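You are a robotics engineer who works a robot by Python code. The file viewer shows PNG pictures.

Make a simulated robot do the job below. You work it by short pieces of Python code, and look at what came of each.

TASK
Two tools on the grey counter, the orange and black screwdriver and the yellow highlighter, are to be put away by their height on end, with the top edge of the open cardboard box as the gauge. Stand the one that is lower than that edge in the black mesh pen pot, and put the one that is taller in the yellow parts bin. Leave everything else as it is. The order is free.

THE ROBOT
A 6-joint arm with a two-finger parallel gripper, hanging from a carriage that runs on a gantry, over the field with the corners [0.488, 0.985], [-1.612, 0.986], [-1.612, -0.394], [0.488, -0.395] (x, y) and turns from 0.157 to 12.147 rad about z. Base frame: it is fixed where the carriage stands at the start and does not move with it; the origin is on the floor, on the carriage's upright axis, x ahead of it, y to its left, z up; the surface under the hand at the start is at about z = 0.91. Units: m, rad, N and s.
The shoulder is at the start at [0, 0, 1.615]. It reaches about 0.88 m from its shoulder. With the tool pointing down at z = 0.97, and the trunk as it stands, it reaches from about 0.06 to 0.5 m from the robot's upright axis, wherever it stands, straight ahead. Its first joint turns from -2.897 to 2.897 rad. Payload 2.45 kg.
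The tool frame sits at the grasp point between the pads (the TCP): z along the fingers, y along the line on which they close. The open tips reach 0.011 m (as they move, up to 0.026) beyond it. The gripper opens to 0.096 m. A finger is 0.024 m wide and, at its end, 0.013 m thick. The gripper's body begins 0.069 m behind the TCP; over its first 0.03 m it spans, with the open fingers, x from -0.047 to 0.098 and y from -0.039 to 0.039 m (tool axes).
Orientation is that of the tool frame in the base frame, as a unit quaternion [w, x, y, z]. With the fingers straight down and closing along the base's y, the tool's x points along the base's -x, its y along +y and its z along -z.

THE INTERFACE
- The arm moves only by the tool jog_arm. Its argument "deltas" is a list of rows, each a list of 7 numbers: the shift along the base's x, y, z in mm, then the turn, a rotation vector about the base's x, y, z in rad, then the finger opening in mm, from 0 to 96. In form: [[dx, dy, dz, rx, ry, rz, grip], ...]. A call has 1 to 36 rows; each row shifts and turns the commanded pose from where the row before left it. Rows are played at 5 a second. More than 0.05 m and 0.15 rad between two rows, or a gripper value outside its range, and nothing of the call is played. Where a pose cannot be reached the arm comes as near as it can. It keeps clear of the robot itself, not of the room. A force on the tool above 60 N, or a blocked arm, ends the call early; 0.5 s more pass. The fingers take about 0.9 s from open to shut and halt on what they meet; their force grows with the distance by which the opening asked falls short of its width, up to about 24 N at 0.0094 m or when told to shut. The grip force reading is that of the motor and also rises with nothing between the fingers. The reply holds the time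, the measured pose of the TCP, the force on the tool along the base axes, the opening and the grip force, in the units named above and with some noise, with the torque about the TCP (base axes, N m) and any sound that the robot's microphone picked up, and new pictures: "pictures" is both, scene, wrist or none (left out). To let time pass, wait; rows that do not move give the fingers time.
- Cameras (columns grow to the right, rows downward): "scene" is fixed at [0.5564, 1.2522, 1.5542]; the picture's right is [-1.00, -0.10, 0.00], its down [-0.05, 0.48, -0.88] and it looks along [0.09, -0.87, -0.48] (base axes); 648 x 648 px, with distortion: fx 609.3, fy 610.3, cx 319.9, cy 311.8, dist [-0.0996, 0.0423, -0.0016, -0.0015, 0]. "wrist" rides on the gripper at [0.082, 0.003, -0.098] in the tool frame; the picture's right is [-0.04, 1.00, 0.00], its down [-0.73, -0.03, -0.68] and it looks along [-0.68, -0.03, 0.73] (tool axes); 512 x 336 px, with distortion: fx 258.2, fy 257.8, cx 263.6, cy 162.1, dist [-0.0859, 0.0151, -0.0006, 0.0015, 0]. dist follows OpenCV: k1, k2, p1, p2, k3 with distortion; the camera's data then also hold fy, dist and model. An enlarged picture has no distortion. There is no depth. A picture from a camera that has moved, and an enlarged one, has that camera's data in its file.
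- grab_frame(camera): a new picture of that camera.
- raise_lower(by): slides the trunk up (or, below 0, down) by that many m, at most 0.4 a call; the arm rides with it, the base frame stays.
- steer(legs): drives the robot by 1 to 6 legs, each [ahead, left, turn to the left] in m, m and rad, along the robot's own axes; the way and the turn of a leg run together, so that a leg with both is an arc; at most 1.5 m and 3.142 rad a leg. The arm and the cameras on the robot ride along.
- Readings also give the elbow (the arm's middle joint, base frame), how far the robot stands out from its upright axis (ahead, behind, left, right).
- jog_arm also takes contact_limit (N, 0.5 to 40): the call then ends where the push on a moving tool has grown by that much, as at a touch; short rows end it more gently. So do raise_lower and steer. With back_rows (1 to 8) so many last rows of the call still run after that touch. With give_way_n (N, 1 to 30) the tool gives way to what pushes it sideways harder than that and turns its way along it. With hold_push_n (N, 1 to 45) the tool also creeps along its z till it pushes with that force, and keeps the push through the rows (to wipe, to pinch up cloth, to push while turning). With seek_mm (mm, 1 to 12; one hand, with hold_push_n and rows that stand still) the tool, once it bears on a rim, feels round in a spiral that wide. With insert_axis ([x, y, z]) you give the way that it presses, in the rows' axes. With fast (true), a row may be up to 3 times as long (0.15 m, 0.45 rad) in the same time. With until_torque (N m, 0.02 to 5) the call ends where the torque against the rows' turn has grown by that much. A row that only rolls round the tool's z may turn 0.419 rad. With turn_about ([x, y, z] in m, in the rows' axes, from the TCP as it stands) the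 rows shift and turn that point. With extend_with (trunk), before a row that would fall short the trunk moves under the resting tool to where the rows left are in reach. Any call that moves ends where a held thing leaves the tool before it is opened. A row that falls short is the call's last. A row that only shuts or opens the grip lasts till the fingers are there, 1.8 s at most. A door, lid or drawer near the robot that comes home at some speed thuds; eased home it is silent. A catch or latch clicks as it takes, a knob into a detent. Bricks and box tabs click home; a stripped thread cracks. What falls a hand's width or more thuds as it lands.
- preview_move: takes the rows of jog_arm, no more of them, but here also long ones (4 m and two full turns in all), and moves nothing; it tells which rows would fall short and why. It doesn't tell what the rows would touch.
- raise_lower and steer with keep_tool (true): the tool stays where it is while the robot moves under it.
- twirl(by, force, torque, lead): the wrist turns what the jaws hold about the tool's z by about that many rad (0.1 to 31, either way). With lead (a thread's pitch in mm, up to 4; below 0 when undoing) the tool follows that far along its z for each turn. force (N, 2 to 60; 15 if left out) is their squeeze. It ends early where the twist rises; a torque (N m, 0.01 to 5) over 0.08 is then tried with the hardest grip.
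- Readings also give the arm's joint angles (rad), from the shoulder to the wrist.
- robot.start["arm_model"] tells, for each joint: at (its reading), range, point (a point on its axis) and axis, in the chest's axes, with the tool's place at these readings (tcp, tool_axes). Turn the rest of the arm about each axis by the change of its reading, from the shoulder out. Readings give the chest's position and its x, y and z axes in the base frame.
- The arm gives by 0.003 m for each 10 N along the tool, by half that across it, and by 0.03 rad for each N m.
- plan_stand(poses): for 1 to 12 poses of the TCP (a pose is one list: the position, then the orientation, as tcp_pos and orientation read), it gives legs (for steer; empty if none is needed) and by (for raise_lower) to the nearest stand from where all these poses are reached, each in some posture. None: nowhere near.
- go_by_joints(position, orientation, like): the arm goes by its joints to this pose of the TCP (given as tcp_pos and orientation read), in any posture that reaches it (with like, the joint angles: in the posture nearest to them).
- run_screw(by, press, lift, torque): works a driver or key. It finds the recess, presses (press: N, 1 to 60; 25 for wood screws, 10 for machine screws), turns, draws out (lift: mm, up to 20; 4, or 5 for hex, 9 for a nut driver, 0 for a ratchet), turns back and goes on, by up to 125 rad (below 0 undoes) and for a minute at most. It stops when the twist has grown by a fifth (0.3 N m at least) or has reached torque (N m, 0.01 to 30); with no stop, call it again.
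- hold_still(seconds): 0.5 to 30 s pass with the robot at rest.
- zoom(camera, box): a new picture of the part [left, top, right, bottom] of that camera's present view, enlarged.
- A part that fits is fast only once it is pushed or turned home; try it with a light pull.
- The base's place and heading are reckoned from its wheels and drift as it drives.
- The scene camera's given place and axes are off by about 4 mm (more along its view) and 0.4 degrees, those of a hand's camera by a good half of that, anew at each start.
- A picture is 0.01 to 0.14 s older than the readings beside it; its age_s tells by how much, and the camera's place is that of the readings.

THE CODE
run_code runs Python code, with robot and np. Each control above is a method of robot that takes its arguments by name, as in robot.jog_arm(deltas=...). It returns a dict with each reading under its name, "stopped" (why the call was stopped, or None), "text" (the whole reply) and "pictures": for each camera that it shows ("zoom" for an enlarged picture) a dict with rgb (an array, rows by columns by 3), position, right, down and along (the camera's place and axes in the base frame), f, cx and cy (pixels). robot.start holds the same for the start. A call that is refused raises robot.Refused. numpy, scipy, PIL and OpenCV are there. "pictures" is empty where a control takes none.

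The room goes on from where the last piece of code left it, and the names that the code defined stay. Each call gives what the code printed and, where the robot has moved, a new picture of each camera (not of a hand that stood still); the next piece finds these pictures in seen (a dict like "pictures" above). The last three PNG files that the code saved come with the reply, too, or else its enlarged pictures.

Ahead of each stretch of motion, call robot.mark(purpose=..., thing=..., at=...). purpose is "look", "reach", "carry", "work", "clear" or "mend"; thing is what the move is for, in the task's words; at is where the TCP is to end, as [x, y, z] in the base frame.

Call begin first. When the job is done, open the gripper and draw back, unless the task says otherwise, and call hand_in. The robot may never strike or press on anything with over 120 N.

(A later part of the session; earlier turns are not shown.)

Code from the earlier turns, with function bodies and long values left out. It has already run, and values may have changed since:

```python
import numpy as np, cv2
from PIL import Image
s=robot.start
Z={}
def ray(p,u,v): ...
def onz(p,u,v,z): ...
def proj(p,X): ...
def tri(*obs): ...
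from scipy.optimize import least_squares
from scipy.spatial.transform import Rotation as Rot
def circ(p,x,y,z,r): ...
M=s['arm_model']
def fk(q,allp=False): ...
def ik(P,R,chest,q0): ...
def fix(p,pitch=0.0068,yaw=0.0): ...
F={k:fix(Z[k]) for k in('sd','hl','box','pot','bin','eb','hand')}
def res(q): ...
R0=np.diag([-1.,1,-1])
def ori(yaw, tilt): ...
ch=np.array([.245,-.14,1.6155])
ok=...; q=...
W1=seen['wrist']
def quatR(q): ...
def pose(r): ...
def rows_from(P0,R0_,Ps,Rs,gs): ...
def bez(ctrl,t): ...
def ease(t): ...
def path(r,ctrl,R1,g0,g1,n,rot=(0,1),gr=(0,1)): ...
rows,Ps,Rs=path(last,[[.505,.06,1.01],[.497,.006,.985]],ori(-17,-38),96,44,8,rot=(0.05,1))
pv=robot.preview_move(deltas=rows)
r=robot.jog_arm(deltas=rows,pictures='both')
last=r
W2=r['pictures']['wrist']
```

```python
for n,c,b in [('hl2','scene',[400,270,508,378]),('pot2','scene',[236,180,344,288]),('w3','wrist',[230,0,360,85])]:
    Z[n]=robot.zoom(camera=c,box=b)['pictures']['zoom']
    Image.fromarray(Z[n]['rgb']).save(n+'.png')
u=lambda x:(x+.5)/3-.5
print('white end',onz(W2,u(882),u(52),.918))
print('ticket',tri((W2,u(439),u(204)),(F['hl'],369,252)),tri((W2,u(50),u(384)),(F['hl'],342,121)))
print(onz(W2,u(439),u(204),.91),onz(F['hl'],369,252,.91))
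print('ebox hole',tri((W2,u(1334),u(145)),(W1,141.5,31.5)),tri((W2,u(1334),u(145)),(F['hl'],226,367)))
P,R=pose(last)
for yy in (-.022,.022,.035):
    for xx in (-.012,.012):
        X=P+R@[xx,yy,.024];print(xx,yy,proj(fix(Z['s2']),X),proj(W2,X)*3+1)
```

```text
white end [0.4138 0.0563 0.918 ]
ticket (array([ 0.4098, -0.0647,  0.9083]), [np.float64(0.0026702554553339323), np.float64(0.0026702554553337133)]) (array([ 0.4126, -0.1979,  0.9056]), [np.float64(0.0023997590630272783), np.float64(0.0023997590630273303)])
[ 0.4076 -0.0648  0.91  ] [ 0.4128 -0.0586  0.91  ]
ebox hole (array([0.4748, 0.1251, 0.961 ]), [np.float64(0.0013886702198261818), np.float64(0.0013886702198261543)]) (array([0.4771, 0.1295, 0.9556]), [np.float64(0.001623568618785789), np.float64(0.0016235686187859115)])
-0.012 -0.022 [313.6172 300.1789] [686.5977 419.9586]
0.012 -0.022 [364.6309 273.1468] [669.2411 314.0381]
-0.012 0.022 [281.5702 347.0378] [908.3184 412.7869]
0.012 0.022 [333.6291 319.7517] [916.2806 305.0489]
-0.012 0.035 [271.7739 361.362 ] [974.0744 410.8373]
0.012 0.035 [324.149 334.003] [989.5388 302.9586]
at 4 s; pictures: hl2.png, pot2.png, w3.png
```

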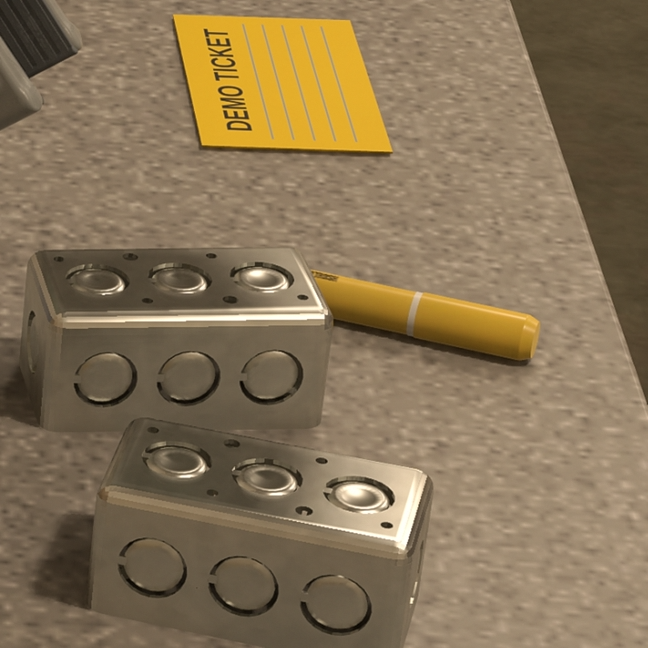

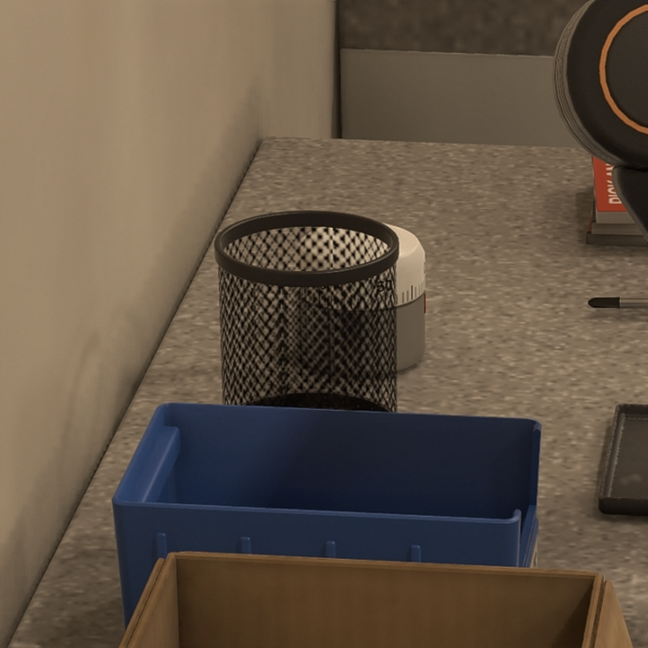

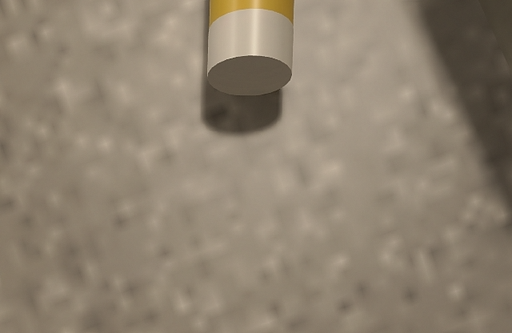

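```python
F['hl2']=fix(Z['hl2'])
a=onz(F['hl2'],536,338,.918);b=onz(F['hl2'],414,314,.918);c=onz(F['hl2'],335,298,.918)
print(a,b,c,np.degrees(np.arctan2(*(c-a)[[1,0]])))
for z in (.914,.918,.922):
    e=onz(Z['w3'],250,75,z);print(z,e,np.linalg.norm(onz(Z['w3'],207,76,z)-onz(Z['w3'],292,74,z)))
    e2=onz(Z['w3'],252.5,0,z);print(np.degrees(np.arctan2(*(e-e2)[[1,0]])))
print('ebox bottom edge',onz(W2,u(1205),u(245),.91),onz(W2,u(1072),u(0),.91),'top edge',onz(W2,u(1285),u(205),.956),onz(W2,u(1185),u(0),.956))
# counter height from floor-texture matches between the wrist views
def ortho(p,z,x0,x1,y0,y1,res=.0005):
    xs=np.arange(x0,x1,res);ys=np.arange(y0,y1,res);X,Y=np.meshgrid(xs,ys)
    D=np.stack([X,Y,np.full_like(X,z)],-1)-p['position']
    x,y,zz=D@p['right'],D@p['down'],D@p['along'];x=x/zz;y=y/zz
    if 'dist' in p:
        k1,k2,p1,p2,k3=p['dist'];r2=x*x+y*y;a=1+k1*r2+k2*r2*r2
        x,y=x*a+2*p1*x*y+p2*(r2+2*x*x),y*a+p1*(r2+2*y*y)+2*p2*x*y
    return cv2.remap(p['rgb'],(p['f']*x+p['cx']).astype('f4'),(p.get('fy',p['f'])*y+p['cy']).astype('f4'),cv2.INTER_CUBIC)
def hp(im):
    g=im.astype('f4').mean(-1);return cv2.GaussianBlur(g,(0,0),1.5)-cv2.GaussianBlur(g,(0,0),10)
for z in (.904,.907,.91,.913,.916):
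    A=hp(ortho(W1,z,.50,.54,.03,.08));B=hp(ortho(W2,z,.49,.55,.02,.09))
    A=hp(ortho(W1,z,.495,.525,.06,.10));B=hp(ortho(W2,z,.485,.535,.05,.11))
    m=cv2.matchTemplate(B,A,cv2.TM_CCOEFF_NORMED);_,mx,_,l=cv2.minMaxLoc(m);print(z,round(mx,2),(np.array(l)-20)*.5)
print(W1['position'],W2['position'])
```

```text
[0.3053 0.1027 0.918 ] [0.3468 0.089  0.918 ] [0.3742 0.0796 0.918 ] -18.49925618664593
0.914 [0.4125 0.0574 0.914 ] 0.017220850818633674
-20.26318723687172
0.918 [0.4142 0.0565 0.918 ] 0.01687539744213149
-20.263187236871683
0.922 [0.4158 0.0555 0.922 ] 0.01652994406562931
-20.263187236871666
ebox bottom edge [0.4841 0.1225 0.91  ] [0.4131 0.1092 0.91  ] top edge [0.484  0.1156 0.956 ] [0.4385 0.1088 0.956 ]
0.904 0.8 [0.  9.5]
0.907 0.87 [1.  7.5]
0.91 0.79 [2.  4.5]
0.913 0.71 [3. 2.]
0.916 0.64 [ 3.5 -1. ]
[0.4399 0.1878 1.0972] [0.495  0.0103 1.1134]
at 4 s; pictures: none, as the robot has not moved
```

```python
robot.mark(purpose='reach',thing='yellow highlighter',at=[0.405,0.06,0.94])
rows,Ps,Rs=path(last,[[.45,.043,.988],[.417,.056,.968]],ori(-19,-38),44,36,5)
r=robot.jog_arm(deltas=rows,pictures='both');print(r['text']);last=r;W3=r['pictures']['wrist']
Z['s3']=robot.zoom(camera='scene',box=[392,250,500,358])['pictures']['zoom'];Image.fromarray(Z['s3']['rgb']).save('s3.png')
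W3=robot.grab_frame(camera='wrist')['pictures']['wrist']
Image.fromarray(W3['rgb']).resize((1536,1008),Image.LANCZOS).save('W3.png')
```

```text
max step 24.049396804974037 0.008554953288606856
t: 5.6
tcp_pos: [0.4175, 0.0546, 0.9677]
orientation: [-0.319, 0.153, 0.934, 0.053]
force: [0.2, -0.5, 0.1]
moment: [0.01, -0.02, -0.02]
grip_width: 0.0363
gripper_force: 0.0
joint angles: [-0.475, 0.07, 0.0, 1.21, 0.464, -1.754, 0.771]
elbow: [0.2942, -0.1166, 1.264]
joints allow a turn about the tool's z of: [2.094, -3.665]
trunk travel left (down, up): [-0.569, 0.033]
robot x, y, heading: [0.2408, -0.144, -0.007]
stands out: [0.365, 0.094, 0.237, 0.109]
chest position: [0.2418, -0.1451, 1.6148]
chest axes: [[1.0, -0.0041, 0.0], [0.0041, 1.0, 0.0], [0.0, 0.0, 1.0]]
at 6 s; pictures: scene, wrist, s3.png, W3.png
```

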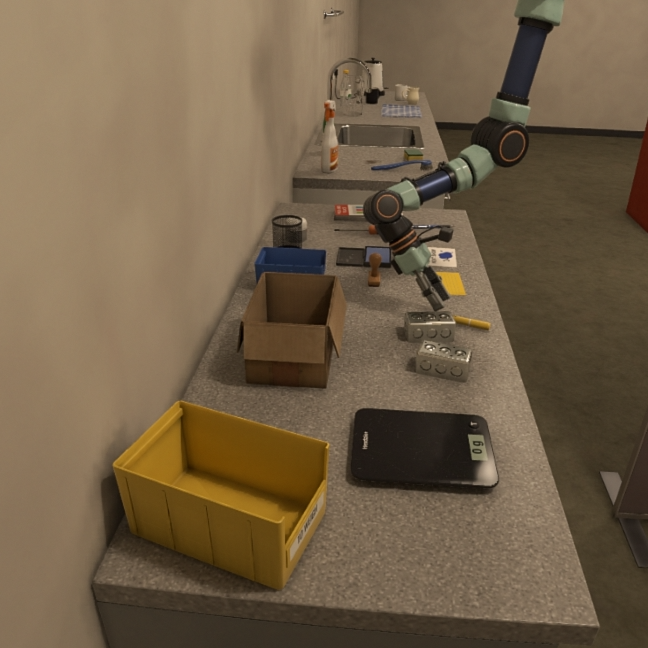

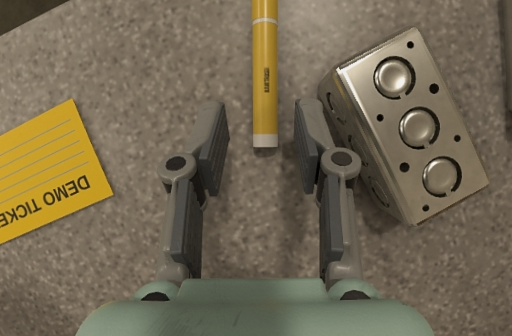

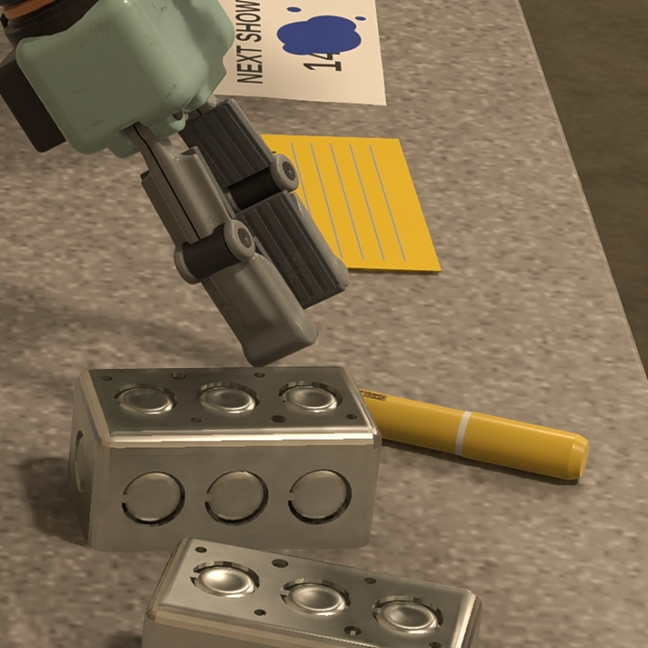

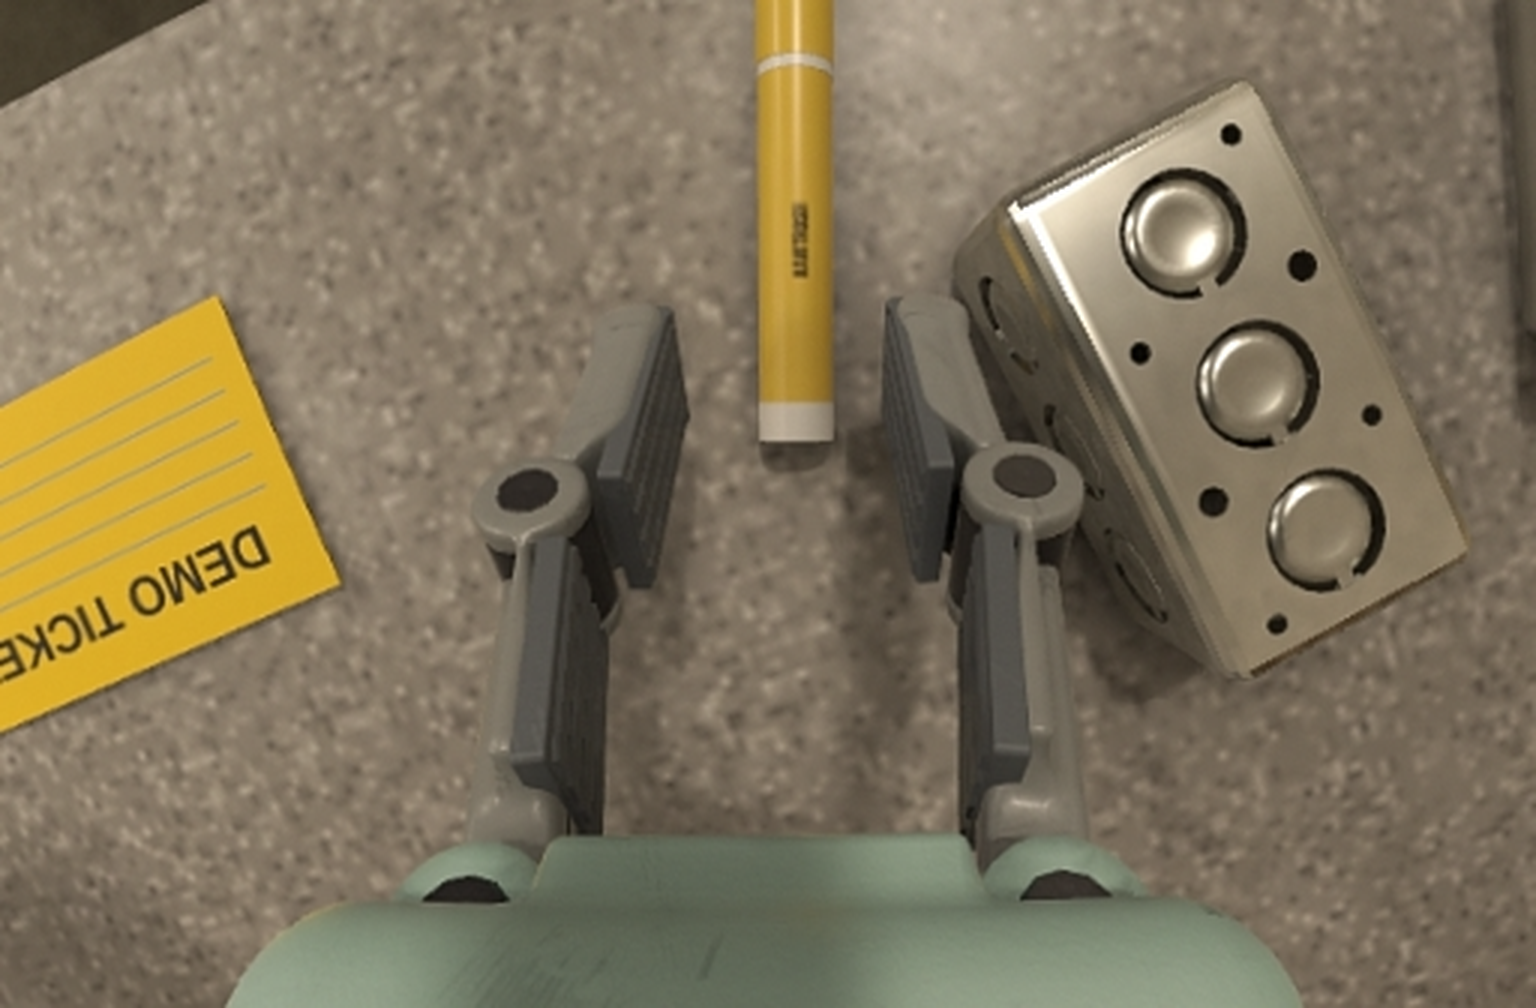

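```python
print('ticket',tri((W2,u(439),u(204)),(W3,u(341),u(584))))
print('white end top',tri((Z['w3'],250,55),(W3,u(796),u(441))))
print('hole',tri((W2,u(1334),u(145)),(W3,u(1277),u(624))))
for z in (.901,.904,.907,.91,.913,.916):
    A=hp(ortho(W3,z,.42,.45,-.04,.0));B=hp(ortho(W2,z,.41,.46,-.05,.01))
    m=cv2.matchTemplate(B,A,cv2.TM_CCOEFF_NORMED);_,mx,_,l=cv2.minMaxLoc(m);print(z,round(mx,2),(np.array(l)-20)*.5)
P,R=pose(last)
e=onz(W3,u(796),u(441),.926);b=onz(W3,u(795),u(60),.926)
print(e,b,np.degrees(np.arctan2(*(e-b)[[1,0]])),R.T@(e-P),R.T@(b-P))
# finger corners in the tool frame
for uv,xx in [((672,308),.012),((689,417),-.012),((886,299),.012),((882,411),-.012)]:
    o,d=ray(W3,u(uv[0]),u(uv[1]));o=R.T@(o-P);d=R.T@d;print(o+d*(xx-o[0])/d[0])
print('ebox',onz(W3,u(1005),u(207),.956),onz(W3,u(1235),u(675),.956))
```

```text
ticket (array([ 0.4105, -0.0622,  0.9161]), [np.float64(0.0003337194522124119), np.float64(0.0003337194522124323)])
white end top (array([0.4166, 0.0547, 0.9315]), [np.float64(0.0003723211687960342), np.float64(0.0003723211687960093)])
hole (array([0.4762, 0.1246, 0.9622]), [np.float64(4.24822353137591e-05), np.float64(4.2482235313804125e-05)])
0.901 0.32 [10.  5.]
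0.904 0.29 [10.   4.5]
0.907 0.25 [10.  4.]
0.91 0.23 [10.   3.5]
0.913 0.24 [-1.  0.]
0.916 0.25 [ 0. -1.]
[0.4169 0.0549 0.926 ] [0.3404 0.0831 0.926 ] -20.252104311637016 [-0.025   0.      0.0334] [0.0395 0.0023 0.0833]
[ 0.012  -0.0211  0.0274]
[-0.012  -0.021   0.0262]
[0.012  0.0175 0.0278]
[-0.012   0.0176  0.0261]
ebox [0.3905 0.1044 0.956 ] [0.4857 0.1173 0.956 ]
at 6 s; pictures: none, as the robot has not moved
```

```python
W0=s['pictures']['wrist']
def adj(p,c,dp=np.zeros(3)):
    p=dict(p);A=np.array([p['right'],p['down'],p['along']]).T
    p['position']=p['position']+A@c[:3]+dp
    A2=A@Rot.from_rotvec(c[3:6]).as_matrix()
    p['right'],p['down'],p['along']=A2.T;return p
A0=np.array([W0['right'],W0['down'],W0['along']]).T
Act=R0.T@A0; pct=R0.T@(W0['position']-np.array([.28,.33,1.0]))
def toolpose(p):
    A=np.array([p['right'],p['down'],p['along']]).T;R=A@Act.T;return p['position']-R@pct,R
print(pct,toolpose(W3)[0],toolpose(W2)[0])
U=lambda a,b:(u(a),u(b))
feats={ # name:(z above counter or None,[(cam,pic,uv,stand)])
'tk':(0.0005,[('w',W2,U(439,204),1),('w',W3,U(341,584),1),('s',Z['hl'],(369,252),0)]),
'tk2':(0.0005,[('w',W2,U(50,384),1),('s',Z['hl'],(342,121),0)]),
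'tk3':(0.0005,[('w',W3,U(217,296),1),('s',Z['hl'],(562,259),0)]),
'we':(0.0168,[('w',Z['w3'],(250,55),1),('w',W3,U(796,441),1)]),
'h1':(None,[('w',W2,U(1334,145),1),('w',W3,U(1277,624),1),('w',W1,(141.5,31.5),1),('s',Z['hl'],(226,367),0)]),
'h2':(None,[('w',W2,U(1273,28),1),('w',W3,U(1213,501),1),('s',Z['hl'],(298,364.5),0)]),
'h3':(None,[('w',W3,U(1231,134),1),('s',Z['hl'],(471,405),0)]),
'h4':(None,[('w',W3,U(1372,414),1),('s',Z['hl'],(315,408.5),0)]),
'e1':(None,[('w',Z['w1'],(269,215),0),('s',Z['eb'],(262,201),0)]),
'e3':(None,[('w',Z['w1'],(262,277),0),('s',Z['eb'],(149,179),0)]),
'sc':(None,[('w',Z['w2'],(349,133),0),('s',Z['eb'],(331,567),0)]),
'band':(0.0085,[('w',Z['w0'],(65,96),0),('s',Z['hl'],(362,338),0)]),
}
fing=[(W3,.0363,[(-1,1,(672,308)),(-1,-1,(689,417)),(1,1,(886,299)),(1,-1,(882,411))]),
      (W2,.0441,[(-1,1,(649,312)),(-1,-1,(668,420)),(1,1,(910,301)),(1,-1,(904,413))])]
names=list(feats)
X0=np.concatenate([tri(*[(o[1],*o[2]) for o in feats[n][1]])[0] for n in names])
def resid(x):
    cw,cs,db,zc,tz=x[:6],x[6:12],np.r_[x[12:14],0],x[14],x[15];X=x[16:].reshape(-1,3);r=[]
    for n,Xi in zip(names,X):
        h,obs=feats[n]
        if h is not None:r.append((Xi[2]-zc-h)/.0007)
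        for c,p,uv,st in obs:
            o,d=ray(adj(p,cw if c=='w' else cs,db if (c=='w' and st==0) else np.zeros(3)),*uv)
            r+=list(np.cross(Xi-o,d)/.0008)
    for p,g,ob in fing:
        P,R=toolpose(p)
        for sy,sx,uv in ob:
            o,d=ray(adj(p,cw),*U(*uv));r+=list(np.cross(P+R@[sx*.0115,sy*g/2,tz-(.001 if g>.04 else 0)]-o,d)/.0007)
    P,R=toolpose(W0)
    for p,uv,sy,sx in [(Z['w1'],(181,42),-1,1),(Z['w1'],(209,113),-1,-1),(Z['w2'],(182,28),1,1),(Z['w2'],(166,92),1,-1)]:
        o,d=ray(adj(p,cw),*uv);r+=list(np.cross(P+R@[sx*.0115,sy*.048,.011]-o,d)/.001)
    for p,wp,uv,Xt,dd in [(Z['hand'],W0,(209,438),[.0115,-.048,.011],db),(Z['hand'],W0,(152,435),[-.0115,-.048,.011],db),(Z['s2'],W2,(317,303),[-.0115,-.022,tz-.001],0),(Z['s2'],W2,(364,278),[.0115,-.022,tz-.001],0),(Z['s3'],W3,(343,289),[.0115,-.018,tz],0)]:
        P,R=toolpose(wp);o,d=ray(adj(p,cs),*uv);r+=list(np.cross(P+dd+R@Xt-o,d)/.001)
    r+=list(cw/[.0025,.0025,.005,.004,.004,.004])+list(cs/[.004,.004,.008,.007,.007,.007])+list(db[:2]/.003)+[(zc-.91)/.004,(tz-.025)/.001]
    return np.array(r)
o=least_squares(resid,np.r_[np.zeros(14),.91,.025,X0],x_scale=.001)
cw,cs,zc=o.x[:6],o.x[6:12],o.x[14];print(cw,cs,o.x[12:16],np.sqrt(np.mean(o.fun**2)))
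print(np.sqrt(np.diag(np.linalg.inv(o.jac.T@o.jac)))[:16])
e=onz(adj(W3,cw),*U(796,441),zc+.0168);b=onz(adj(W3,cw),*U(795,60),zc+.0168);cap=onz(adj(Z['hl2'],cs),536,338,zc+.0085)
print(e,b,cap,np.degrees(np.arctan2(*(e-b)[[1,0]])),np.linalg.norm((e-cap)[:2]))
def res(q):
    x,y,r,h=q;p=adj(Z['pot'],cs)
    c=circ(p,x,y,zc+h,r);b=circ(p,x,y,zc+.005,r-.003)
    return [c[:,0].min()-215.5,c[:,0].max()-399,c[:,1].min()-211,c[:,1].max()-274,b[:,1].min()-393]
o2=least_squares(res,[.8,-.27,.04,.1]);print('pot',o2.x,o2.fun)
```

```text
[ 0.082   0.0032 -0.0979] [0.4171 0.0548 0.9668] [0.4982 0.0058 0.9858]
[ 0.0019 -0.0009  0.0073 -0.0002 -0.0017  0.0024] [ 0.0005 -0.0029 -0.0057  0.0044 -0.0001 -0.0041] [-0.0016 -0.0005  0.9096  0.0257] 0.3561130502904348
[0.0005 0.0006 0.0007 0.0032 0.0031 0.0022 0.0032 0.0031 0.0056 0.0023
 0.0024 0.0038 0.0012 0.0017 0.001  0.0006]
[0.417  0.0566 0.9264] [0.3441 0.0837 0.9264] [0.3029 0.1002 0.9181] -20.399132844039677 0.12214203732124565
pot [ 0.7948 -0.2754  0.041   0.0929] [-0.0367  0.0368  0.11   -0.1052  0.    ]
at 6 s; pictures: none, as the robot has not moved
```

```python
G=np.array([.4076,.0601,.9395]);Rg=ori(-20.5,-38)
robot.mark(purpose='reach',thing='yellow highlighter',at=G.tolist())
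rows,Ps,Rs=path(last,[[.409,.0596,.955],G],Rg,36,36,4)
r=robot.jog_arm(deltas=rows,contact_limit=6,pictures='wrist');print(r['text']);last=r
W4=r['pictures']['wrist'];Image.fromarray(W4['rgb']).save('W4.png')
px=W4['rgb'][60:110,255:270].reshape(-1,3).mean(0);print(px)
if px[0]-px[2]>80 and not r['stopped']:
    r=robot.jog_arm(deltas=[[0,0,0,0,0,0,0]],pictures='wrist');print(r['text']);last=r
    W5=r['pictures']['wrist'];Image.fromarray(W5['rgb']).resize((1536,1008),Image.LANCZOS).save('W5.png')
```

```text
max step 9.101850914900144 0.009782136595292647
t: 7.3
tcp_pos: [0.4064, 0.0601, 0.9394]
orientation: [-0.321, 0.17, 0.93, 0.058]
force: [0.0, 0.1, 0.0]
moment: [-0.01, 0.0, 0.01]
grip_width: 0.0363
gripper_force: 0.1
joint angles: [-0.492, 0.08, 0.0, 1.094, 0.482, -1.644, 0.768]
elbow: [0.3002, -0.1161, 1.267]
joints allow a turn about the tool's z of: [2.094, -3.665]
trunk travel left (down, up): [-0.569, 0.033]
robot x, y, heading: [0.2408, -0.144, -0.007]
stands out: [0.352, 0.094, 0.242, 0.109]
chest position: [0.2418, -0.1451, 1.6148]
chest axes: [[1.0, -0.0041, 0.0], [0.0041, 1.0, 0.0], [0.0, 0.0, 1.0]]
[169.7293 135.112   53.6947]
t: 8.0
tcp_pos: [0.4064, 0.0601, 0.9393]
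orientation: [-0.321, 0.17, 0.93, 0.058]
force: [-0.1, -0.4, 0.3]
mean force: [-0.42, -0.19, -0.09]
moment: [-0.03, -0.03, 0.01]
grip_width: 0.0156
gripper_force: 23.6
joint angles: [-0.492, 0.08, 0.0, 1.094, 0.482, -1.642, 0.768]
elbow: [0.3002, -0.1161, 1.267]
joints allow a turn about the tool's z of: [2.094, -3.665]
trunk travel left (down, up): [-0.569, 0.033]
robot x, y, heading: [0.2408, -0.144, -0.007]
stands out: [0.352, 0.094, 0.232, 0.109]
chest position: [0.2418, -0.1451, 1.6148]
chest axes: [[1.0, -0.0041, 0.0], [0.0041, 1.0, 0.0], [0.0, 0.0, 1.0]]
at 8 s; pictures: scene, wrist, W4.png, W5.png
```

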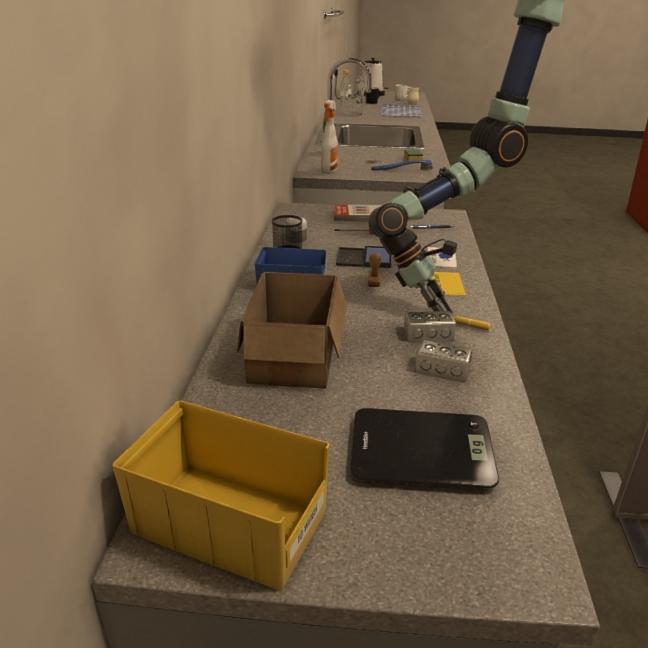

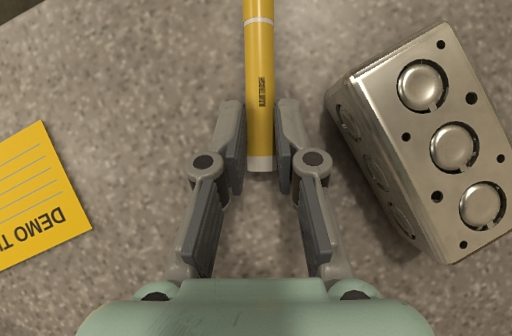

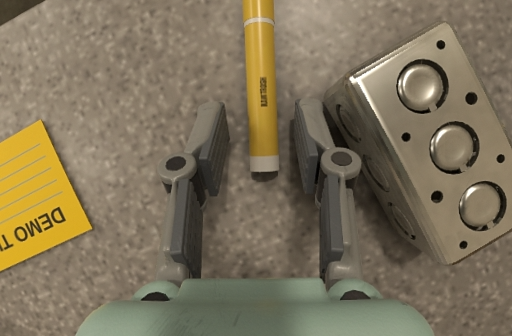

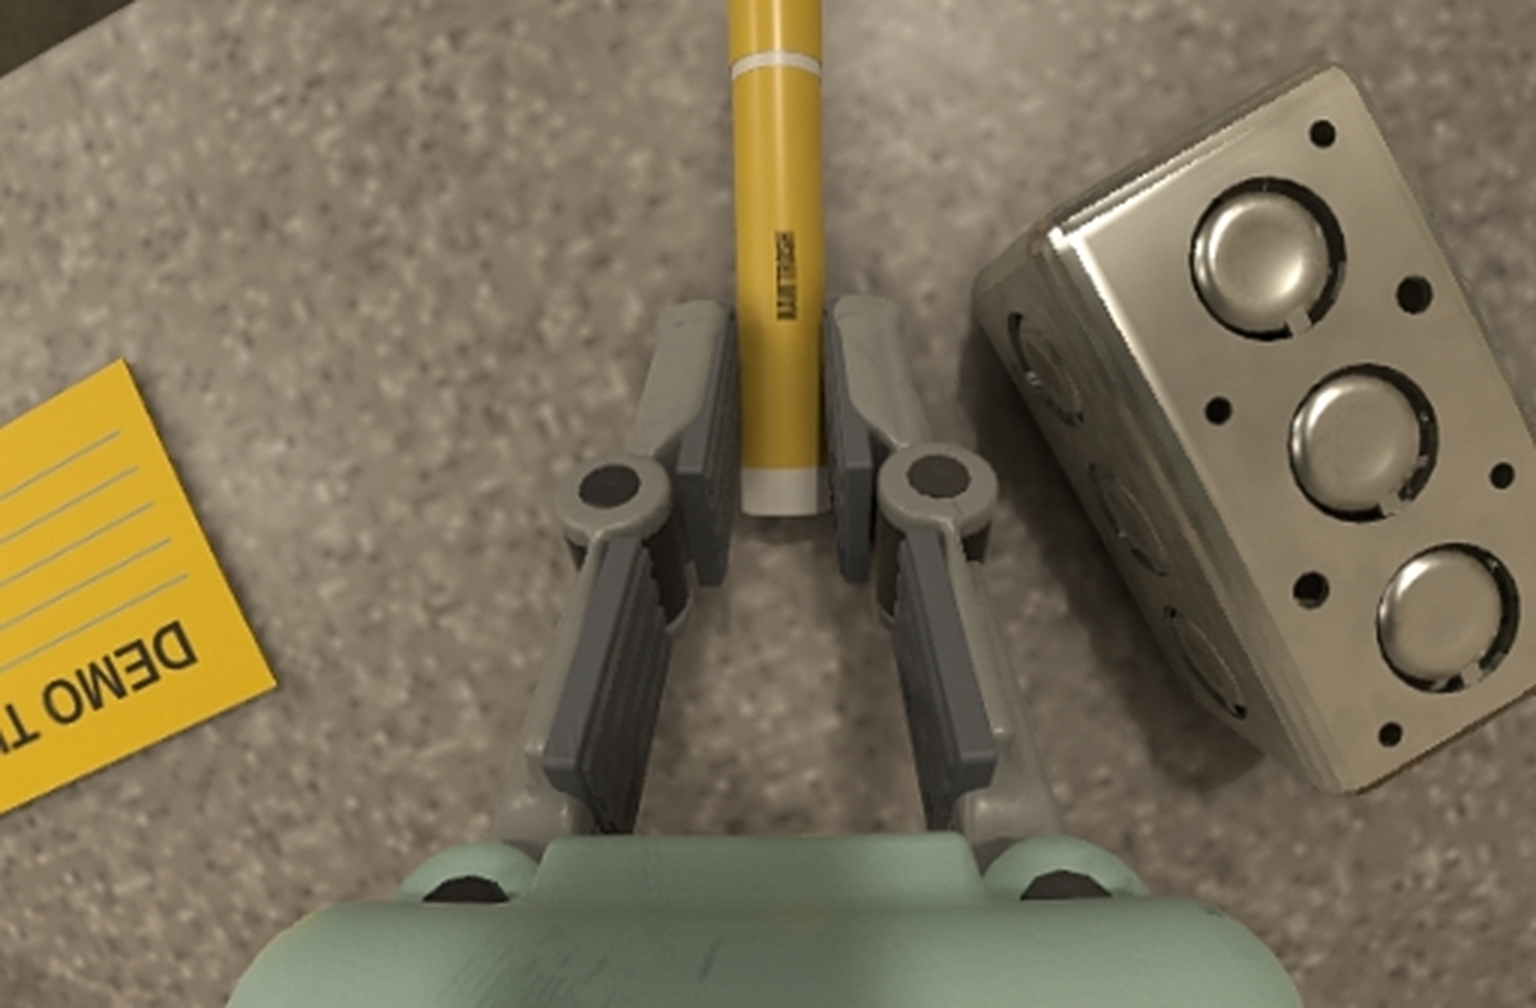

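```python
P,R=pose(last)
e=onz(adj(W5,cw),*U(785,515),zc+.0168);e[2]=zc+.0085
b=onz(adj(W5,cw),*U(776,59),zc+.0168);b[2]=zc+.0085
ax=(b-e)/np.linalg.norm(b-e);top_t=R.T@(e-P);tip_t=R.T@(e+.122*ax-P);print(top_t,tip_t)
Rp=ori(-20.5,52);print(Rp@top_t,Rp@tip_t)
Pp=np.array([.795,-.275,1.035])-Rp@tip_t;print(Pp)
rows,Ps,Rs=path(last,[[.405,.055,1.12],[.62,-.16,1.18],Pp],Rp,0,0,20,rot=(.08,.97))
for i,(p,Rr) in enumerate(zip(Ps,Rs)):print(i,p,p+Rr@tip_t,round(np.degrees(np.arccos(-Rr[2,2]))))
pv=robot.preview_move(deltas=rows);print(pv['text'])
if 'every row' in pv['text']:
    robot.mark(purpose='carry',thing='yellow highlighter',at=[float(Pp[0]),float(Pp[1]),1.026])
    r=robot.jog_arm(deltas=rows[:10],pictures='both');print(r['text']);last=r
    W6=robot.grab_frame(camera='wrist')['pictures']['wrist'];Image.fromarray(W6['rgb']).resize((1536,1008),Image.LANCZOS).save('W6.png')
    c=proj(adj(W6,cw),[.795,-.275,.96]);print(c)
```

```text
[-0.0208 -0.0019  0.0107] [ 0.0752 -0.0003  0.0859]
[ 0.0192 -0.0092  0.0099] [ 0.0199 -0.0078 -0.1121]
[ 0.7751 -0.2672  1.1471]
max step 40.26656843441305 0.11032792107728548
0 [0.4068 0.0592 0.9545] [0.3018 0.0984 0.9333] 38
1 [0.4087 0.0566 0.9725] [0.3041 0.0958 0.9492] 37
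2 [0.4128 0.0519 0.9924] [0.3096 0.0905 0.9628] 34
3 [0.4198 0.0443 1.0134] [0.3187 0.0821 0.9762] 30
4 [0.43   0.0337 1.0347] [0.332  0.0703 0.989 ] 25
5 [0.4438 0.0197 1.0555] [0.35   0.0547 1.0006] 20
6 [0.4611 0.0025 1.0753] [0.3728 0.0354 1.011 ] 14
7 [ 0.4819 -0.0178  1.0934] [0.4002 0.0126 1.0198] 9
8 [ 0.5057 -0.0406  1.1095] [ 0.4318 -0.0131  1.027 ] 2
9 [ 0.5321 -0.0653  1.1233] [ 0.467  -0.0412  1.0326] 4
10 [ 0.5602 -0.0912  1.1346] [ 0.5049 -0.0707  1.0368] 10
11 [ 0.5894 -0.1174  1.1433] [ 0.5445 -0.1009  1.0397] 16
12 [ 0.6189 -0.1434  1.1496] [ 0.5846 -0.1308  1.0415] 23
13 [ 0.6478 -0.1682  1.1535] [ 0.6241 -0.1596  1.0422] 28
14 [ 0.6755 -0.1912  1.1554] [ 0.6619 -0.1864  1.0422] 34
15 [ 0.7012 -0.212   1.1556] [ 0.6971 -0.2108  1.0415] 39
16 [ 0.7244 -0.2301  1.1544] [ 0.7289 -0.2321  1.0404] 44
17 [ 0.7447 -0.2454  1.1523] [ 0.7566 -0.2502  1.0389] 48
18 [ 0.7616 -0.2577  1.1497] [ 0.7796 -0.2648  1.0372] 51
19 [ 0.7751 -0.2672  1.1471] [ 0.795 -0.275  1.035] 52
every row is in reach
t: 10.5
tcp_pos: [0.5311, -0.0635, 1.1227]
orientation: [0.029, 0.181, 0.983, -0.006]
force: [0.0, 0.1, -1.1]
moment: [0.02, -0.03, -0.01]
grip_width: 0.0156
gripper_force: 23.9
joint angles: [-0.305, -0.113, 0.0, 2.082, -0.04, -1.923, 0.649]
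elbow: [0.2395, -0.1463, 1.2588]
joints allow a turn about the tool's z of: [2.269, -3.665]
trunk travel left (down, up): [-0.569, 0.033]
robot x, y, heading: [0.2408, -0.144, -0.007]
stands out: [0.335, 0.094, 0.138, 0.109]
chest position: [0.2418, -0.1451, 1.6148]
chest axes: [[1.0, -0.0041, 0.0], [0.0041, 1.0, 0.0], [0.0, 0.0, 1.0]]
[212.0415 218.0369]
at 10 s; pictures: scene, wrist, W6.png
```

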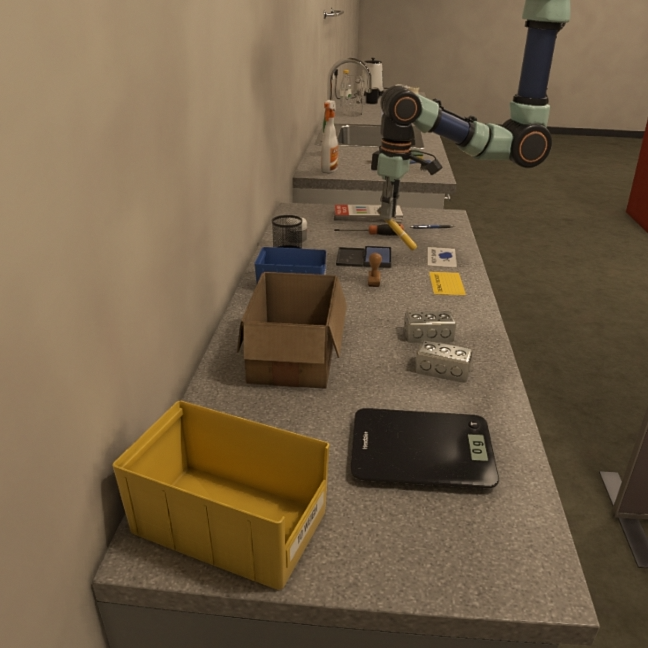

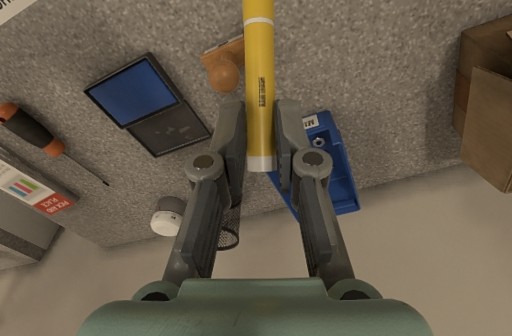

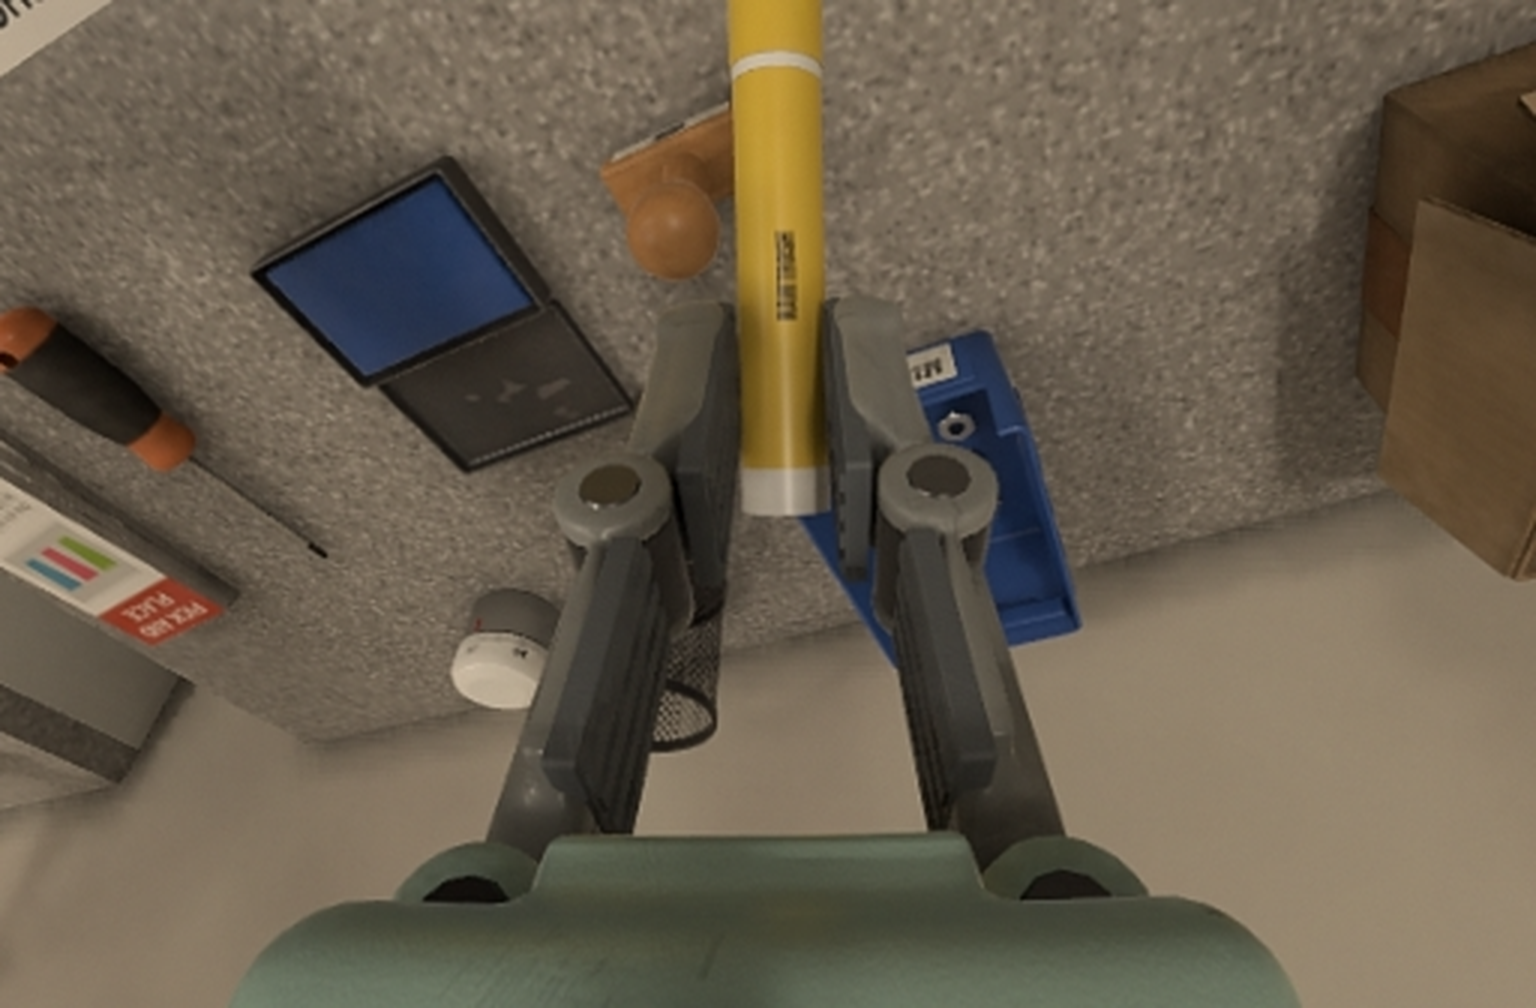

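```python
Z['w6']=robot.zoom(camera='wrist',box=[170,196,270,262])['pictures']['zoom']
im=cv2.resize(Z['w6']['rgb'],None,fx=2,fy=2,interpolation=cv2.INTER_CUBIC)
c=circ(adj(Z['w6'],cw),.7948,-.2754,zc+.0929,.041)
for p in c[::6]:cv2.circle(im,(int(p[0]*2+.5),int(p[1]*2+.5)),2,(255,0,0),-1)
Image.fromarray(im).save('w6z.png');print(c.min(0)*2,c.max(0)*2)
print('sd tip',tri((adj(W6,cw),*U(327,556)),(adj(Z['sd'],cs),85,303)))
print('sd neck',tri((adj(W6,cw),*U(182,455)),(adj(Z['sd'],cs),291,301)))
print('sd end',onz(adj(Z['sd'],cs),500,298,zc+.0165),'mid',onz(adj(W6,cw),*U(70,372),zc+.0165))
print('leaflets',onz(adj(W6,cw),*U(238,595),zc),onz(adj(W6,cw),*U(0,425),zc),onz(adj(Z['sd'],cs),84,245,zc),onz(adj(Z['sd'],cs),487,260,zc))
```

```text
[166.5936 310.8569] [641.6173 532.8435]
sd tip (array([ 0.6802, -0.4394,  0.917 ]), [np.float64(3.8105096281176827e-05), np.float64(3.810509628131646e-05)])
sd neck (array([ 0.5785, -0.4393,  0.9224]), [np.float64(0.00021288074888246676), np.float64(0.00021288074888227957)])
sd end [ 0.4761 -0.4445  0.9261] mid [ 0.5142 -0.4373  0.9261]
leaflets [ 0.6926 -0.5466  0.9096] [ 0.5228 -0.5403  0.9096] [ 0.6889 -0.5436  0.9096] [ 0.4796 -0.5438  0.9096]
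at 10 s; pictures: w6z.png
```

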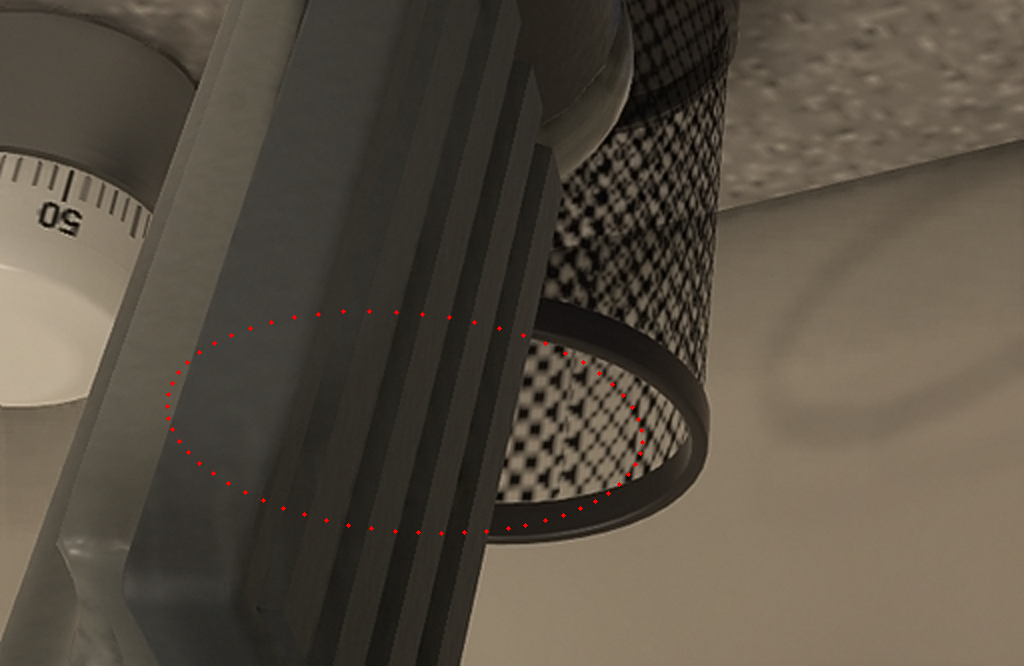

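```python
def res(q):
    x,y,r,h=q;p=adj(Z['pot'],cs)
    c=circ(p,x,y,zc+h,r);w=circ(adj(Z['w6'],cw),x,y,zc+h,r)
    return [c[:,0].min()-215.5,c[:,0].max()-399,c[:,1].min()-211,c[:,1].max()-274,w[:,0].max()-354,w[:,1].max()-272]
o2=least_squares(res,[.8,-.27,.04,.1]);print('pot',o2.x,o2.fun);pot=o2.x
Pp=np.array([pot[0],pot[1],zc+pot[3]+.022])-Rp@tip_t;print(Pp)
rows,Ps,Rs=path(last,[[.60,-.125,1.155],[.72,-.225,1.165],Pp],Rp,0,0,11)
for i,(p,Rr) in enumerate(zip(Ps,Rs)):print(i,p,p+Rr@tip_t,round(np.degrees(np.arccos(-Rr[2,2]))))
pv=robot.preview_move(deltas=rows);print(pv['text'])
if 'every row' in pv['text'] and np.abs(o2.fun).max()<6:
    robot.mark(purpose='carry',thing='yellow highlighter',at=[float(Pp[0]),float(Pp[1]),1.026])
    r=robot.jog_arm(deltas=rows,pictures='both');print(r['text']);last=r
    W7=robot.grab_frame(camera='wrist')['pictures']['wrist']
    Z['s7']=robot.zoom(camera='scene',box=[236,140,366,270])['pictures']['zoom'];Image.fromarray(Z['s7']['rgb']).save('s7.png')
    P,R=pose(last);print(proj(adj(Z['s7'],cs),P+R@tip_t),proj(adj(Z['s7'],cs),P+R@top_t))
```

```text
pot [ 0.7925 -0.2603  0.0406  0.0986] [-0.2968  0.0308 -0.36   -0.5078  0.0884 -0.7133]
[ 0.7726 -0.2525  1.1424]
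max step 39.401202052776775 0.09624680964162087
0 [ 0.5434 -0.0744  1.128 ] [ 0.482  -0.0515  1.0346] 6
1 [ 0.5614 -0.0901  1.1345] [ 0.5058 -0.0694  1.0369] 10
2 [ 0.5847 -0.1102  1.1412] [ 0.5365 -0.0923  1.0392] 14
3 [ 0.6123 -0.1334  1.1471] [ 0.5728 -0.1188  1.041 ] 20
4 [ 0.6425 -0.1583  1.1516] [ 0.6125 -0.1473  1.042 ] 25
5 [ 0.6732 -0.1829  1.1541] [ 0.6532 -0.1756  1.042 ] 30
6 [ 0.7022 -0.2052  1.1545] [ 0.6922 -0.2017  1.0408] 36
7 [ 0.7276 -0.2237  1.1529] [ 0.727  -0.2238  1.0387] 41
8 [ 0.748  -0.2377  1.1497] [ 0.7558 -0.241   1.0359] 45
9 [ 0.763  -0.2471  1.1459] [ 0.7778 -0.2529  1.0329] 49
10 [ 0.7726 -0.2525  1.1424] [ 0.7925 -0.2603  1.0302] 52
every row is in reach
t: 13.2
tcp_pos: [0.7714, -0.253, 1.1429]
orientation: [0.433, 0.16, 0.884, -0.077]
force: [-0.4, 0.1, 0.3]
moment: [0.0, -0.02, 0.0]
grip_width: 0.0156
gripper_force: 24.1
joint angles: [0.126, 0.075, 0.0, 1.66, -0.237, -0.848, 0.3]
elbow: [0.3056, -0.1537, 1.2668]
joints allow a turn about the tool's z of: [2.618, -3.316]
trunk travel left (down, up): [-0.569, 0.033]
robot x, y, heading: [0.2408, -0.144, -0.007]
stands out: [0.563, 0.094, 0.121, 0.135]
chest position: [0.2417, -0.1451, 1.6148]
chest axes: [[1.0, -0.0041, -0.0001], [0.0041, 1.0, 0.0], [0.0001, 0.0, 1.0]]
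[256.2366 359.57  ] [253.6148 130.5947]
at 13 s; pictures: scene, wrist, s7.png
```

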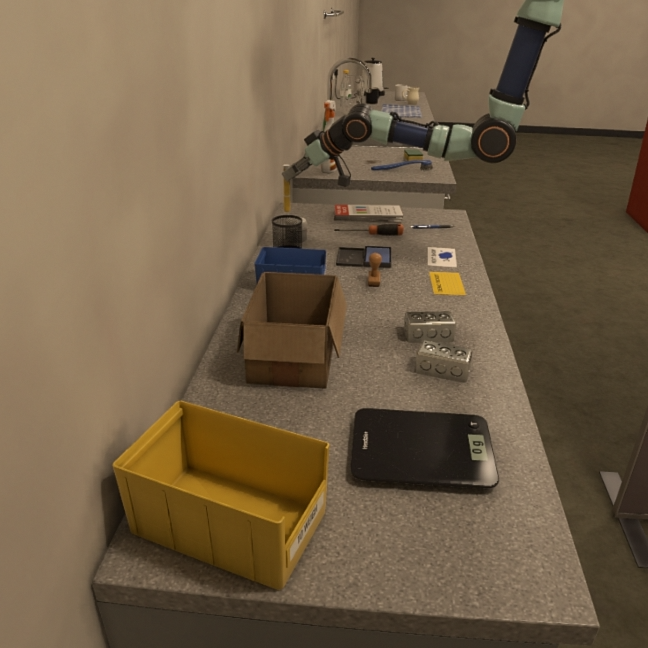

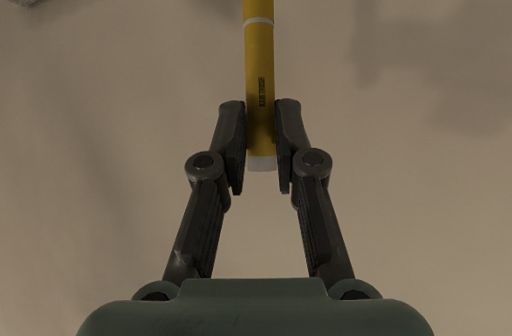

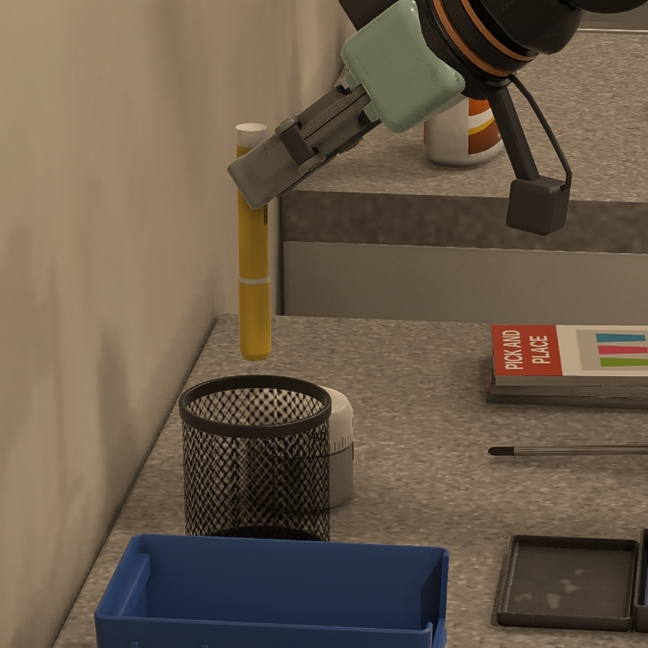

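```python
fw=np.array([np.cos(np.radians(-20.5)),np.sin(np.radians(-20.5)),0])
Pd=np.array([pot[0],pot[1],zc+.002])+.009*fw-Rp@tip_t;print(Pd)
robot.mark(purpose='carry',thing='yellow highlighter',at=Pd.tolist())
rows,Ps,Rs=path(last,[Pd+[0,0,.06],Pd+[0,0,.014]],Rp,0,0,6)
r=robot.jog_arm(deltas=rows);print(r['tcp_pos'],r['force'],r['stopped']);last=r
if not r['stopped'] and np.linalg.norm(r['force'])<3:
    r=robot.jog_arm(deltas=[[0,0,-3.5,0,0,0,0]]*4,contact_limit=2.5,pictures='both');print(r['text']);last=r
Z['s8']=robot.zoom(camera='scene',box=[246,170,354,278])['pictures']['zoom'];Image.fromarray(Z['s8']['rgb']).save('s8.png')
W8=robot.grab_frame(camera='wrist')['pictures']['wrist'];Image.fromarray(W8['rgb']).resize((1024,672),Image.LANCZOS).save('W8.png')
```

```text
[ 0.7811 -0.2556  1.0237]
max step 22.112550084423372 0.000794264355377227
[0.7829, -0.2553, 1.0379] [0.5, 0.0, -0.4] None
t: 16.3
tcp_pos: [0.7845, -0.2562, 1.0243]
orientation: [0.432, 0.159, 0.884, -0.079]
force: [0.1, -0.7, 1.1]
moment: [-0.02, 0.0, 0.02]
grip_width: 0.0156
gripper_force: 23.8
joint angles: [0.129, 0.175, 0.0, 1.138, -0.417, -0.452, 0.517]
elbow: [0.3398, -0.1554, 1.272]
joints allow a turn about the tool's z of: [2.443, -3.491]
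trunk travel left (down, up): [-0.569, 0.033]
robot x, y, heading: [0.2408, -0.144, -0.007]
stands out: [0.576, 0.094, 0.121, 0.138]
chest position: [0.2418, -0.1451, 1.6148]
chest axes: [[1.0, -0.0041, 0.0], [0.0041, 1.0, 0.0], [0.0, 0.0, 1.0]]
stopped in row 4: the force on the tool changed by as much as was asked; the commanded pose now lies on the row's line, as far along as the tool got
at 16 s; pictures: scene, wrist, s8.png, W8.png
```

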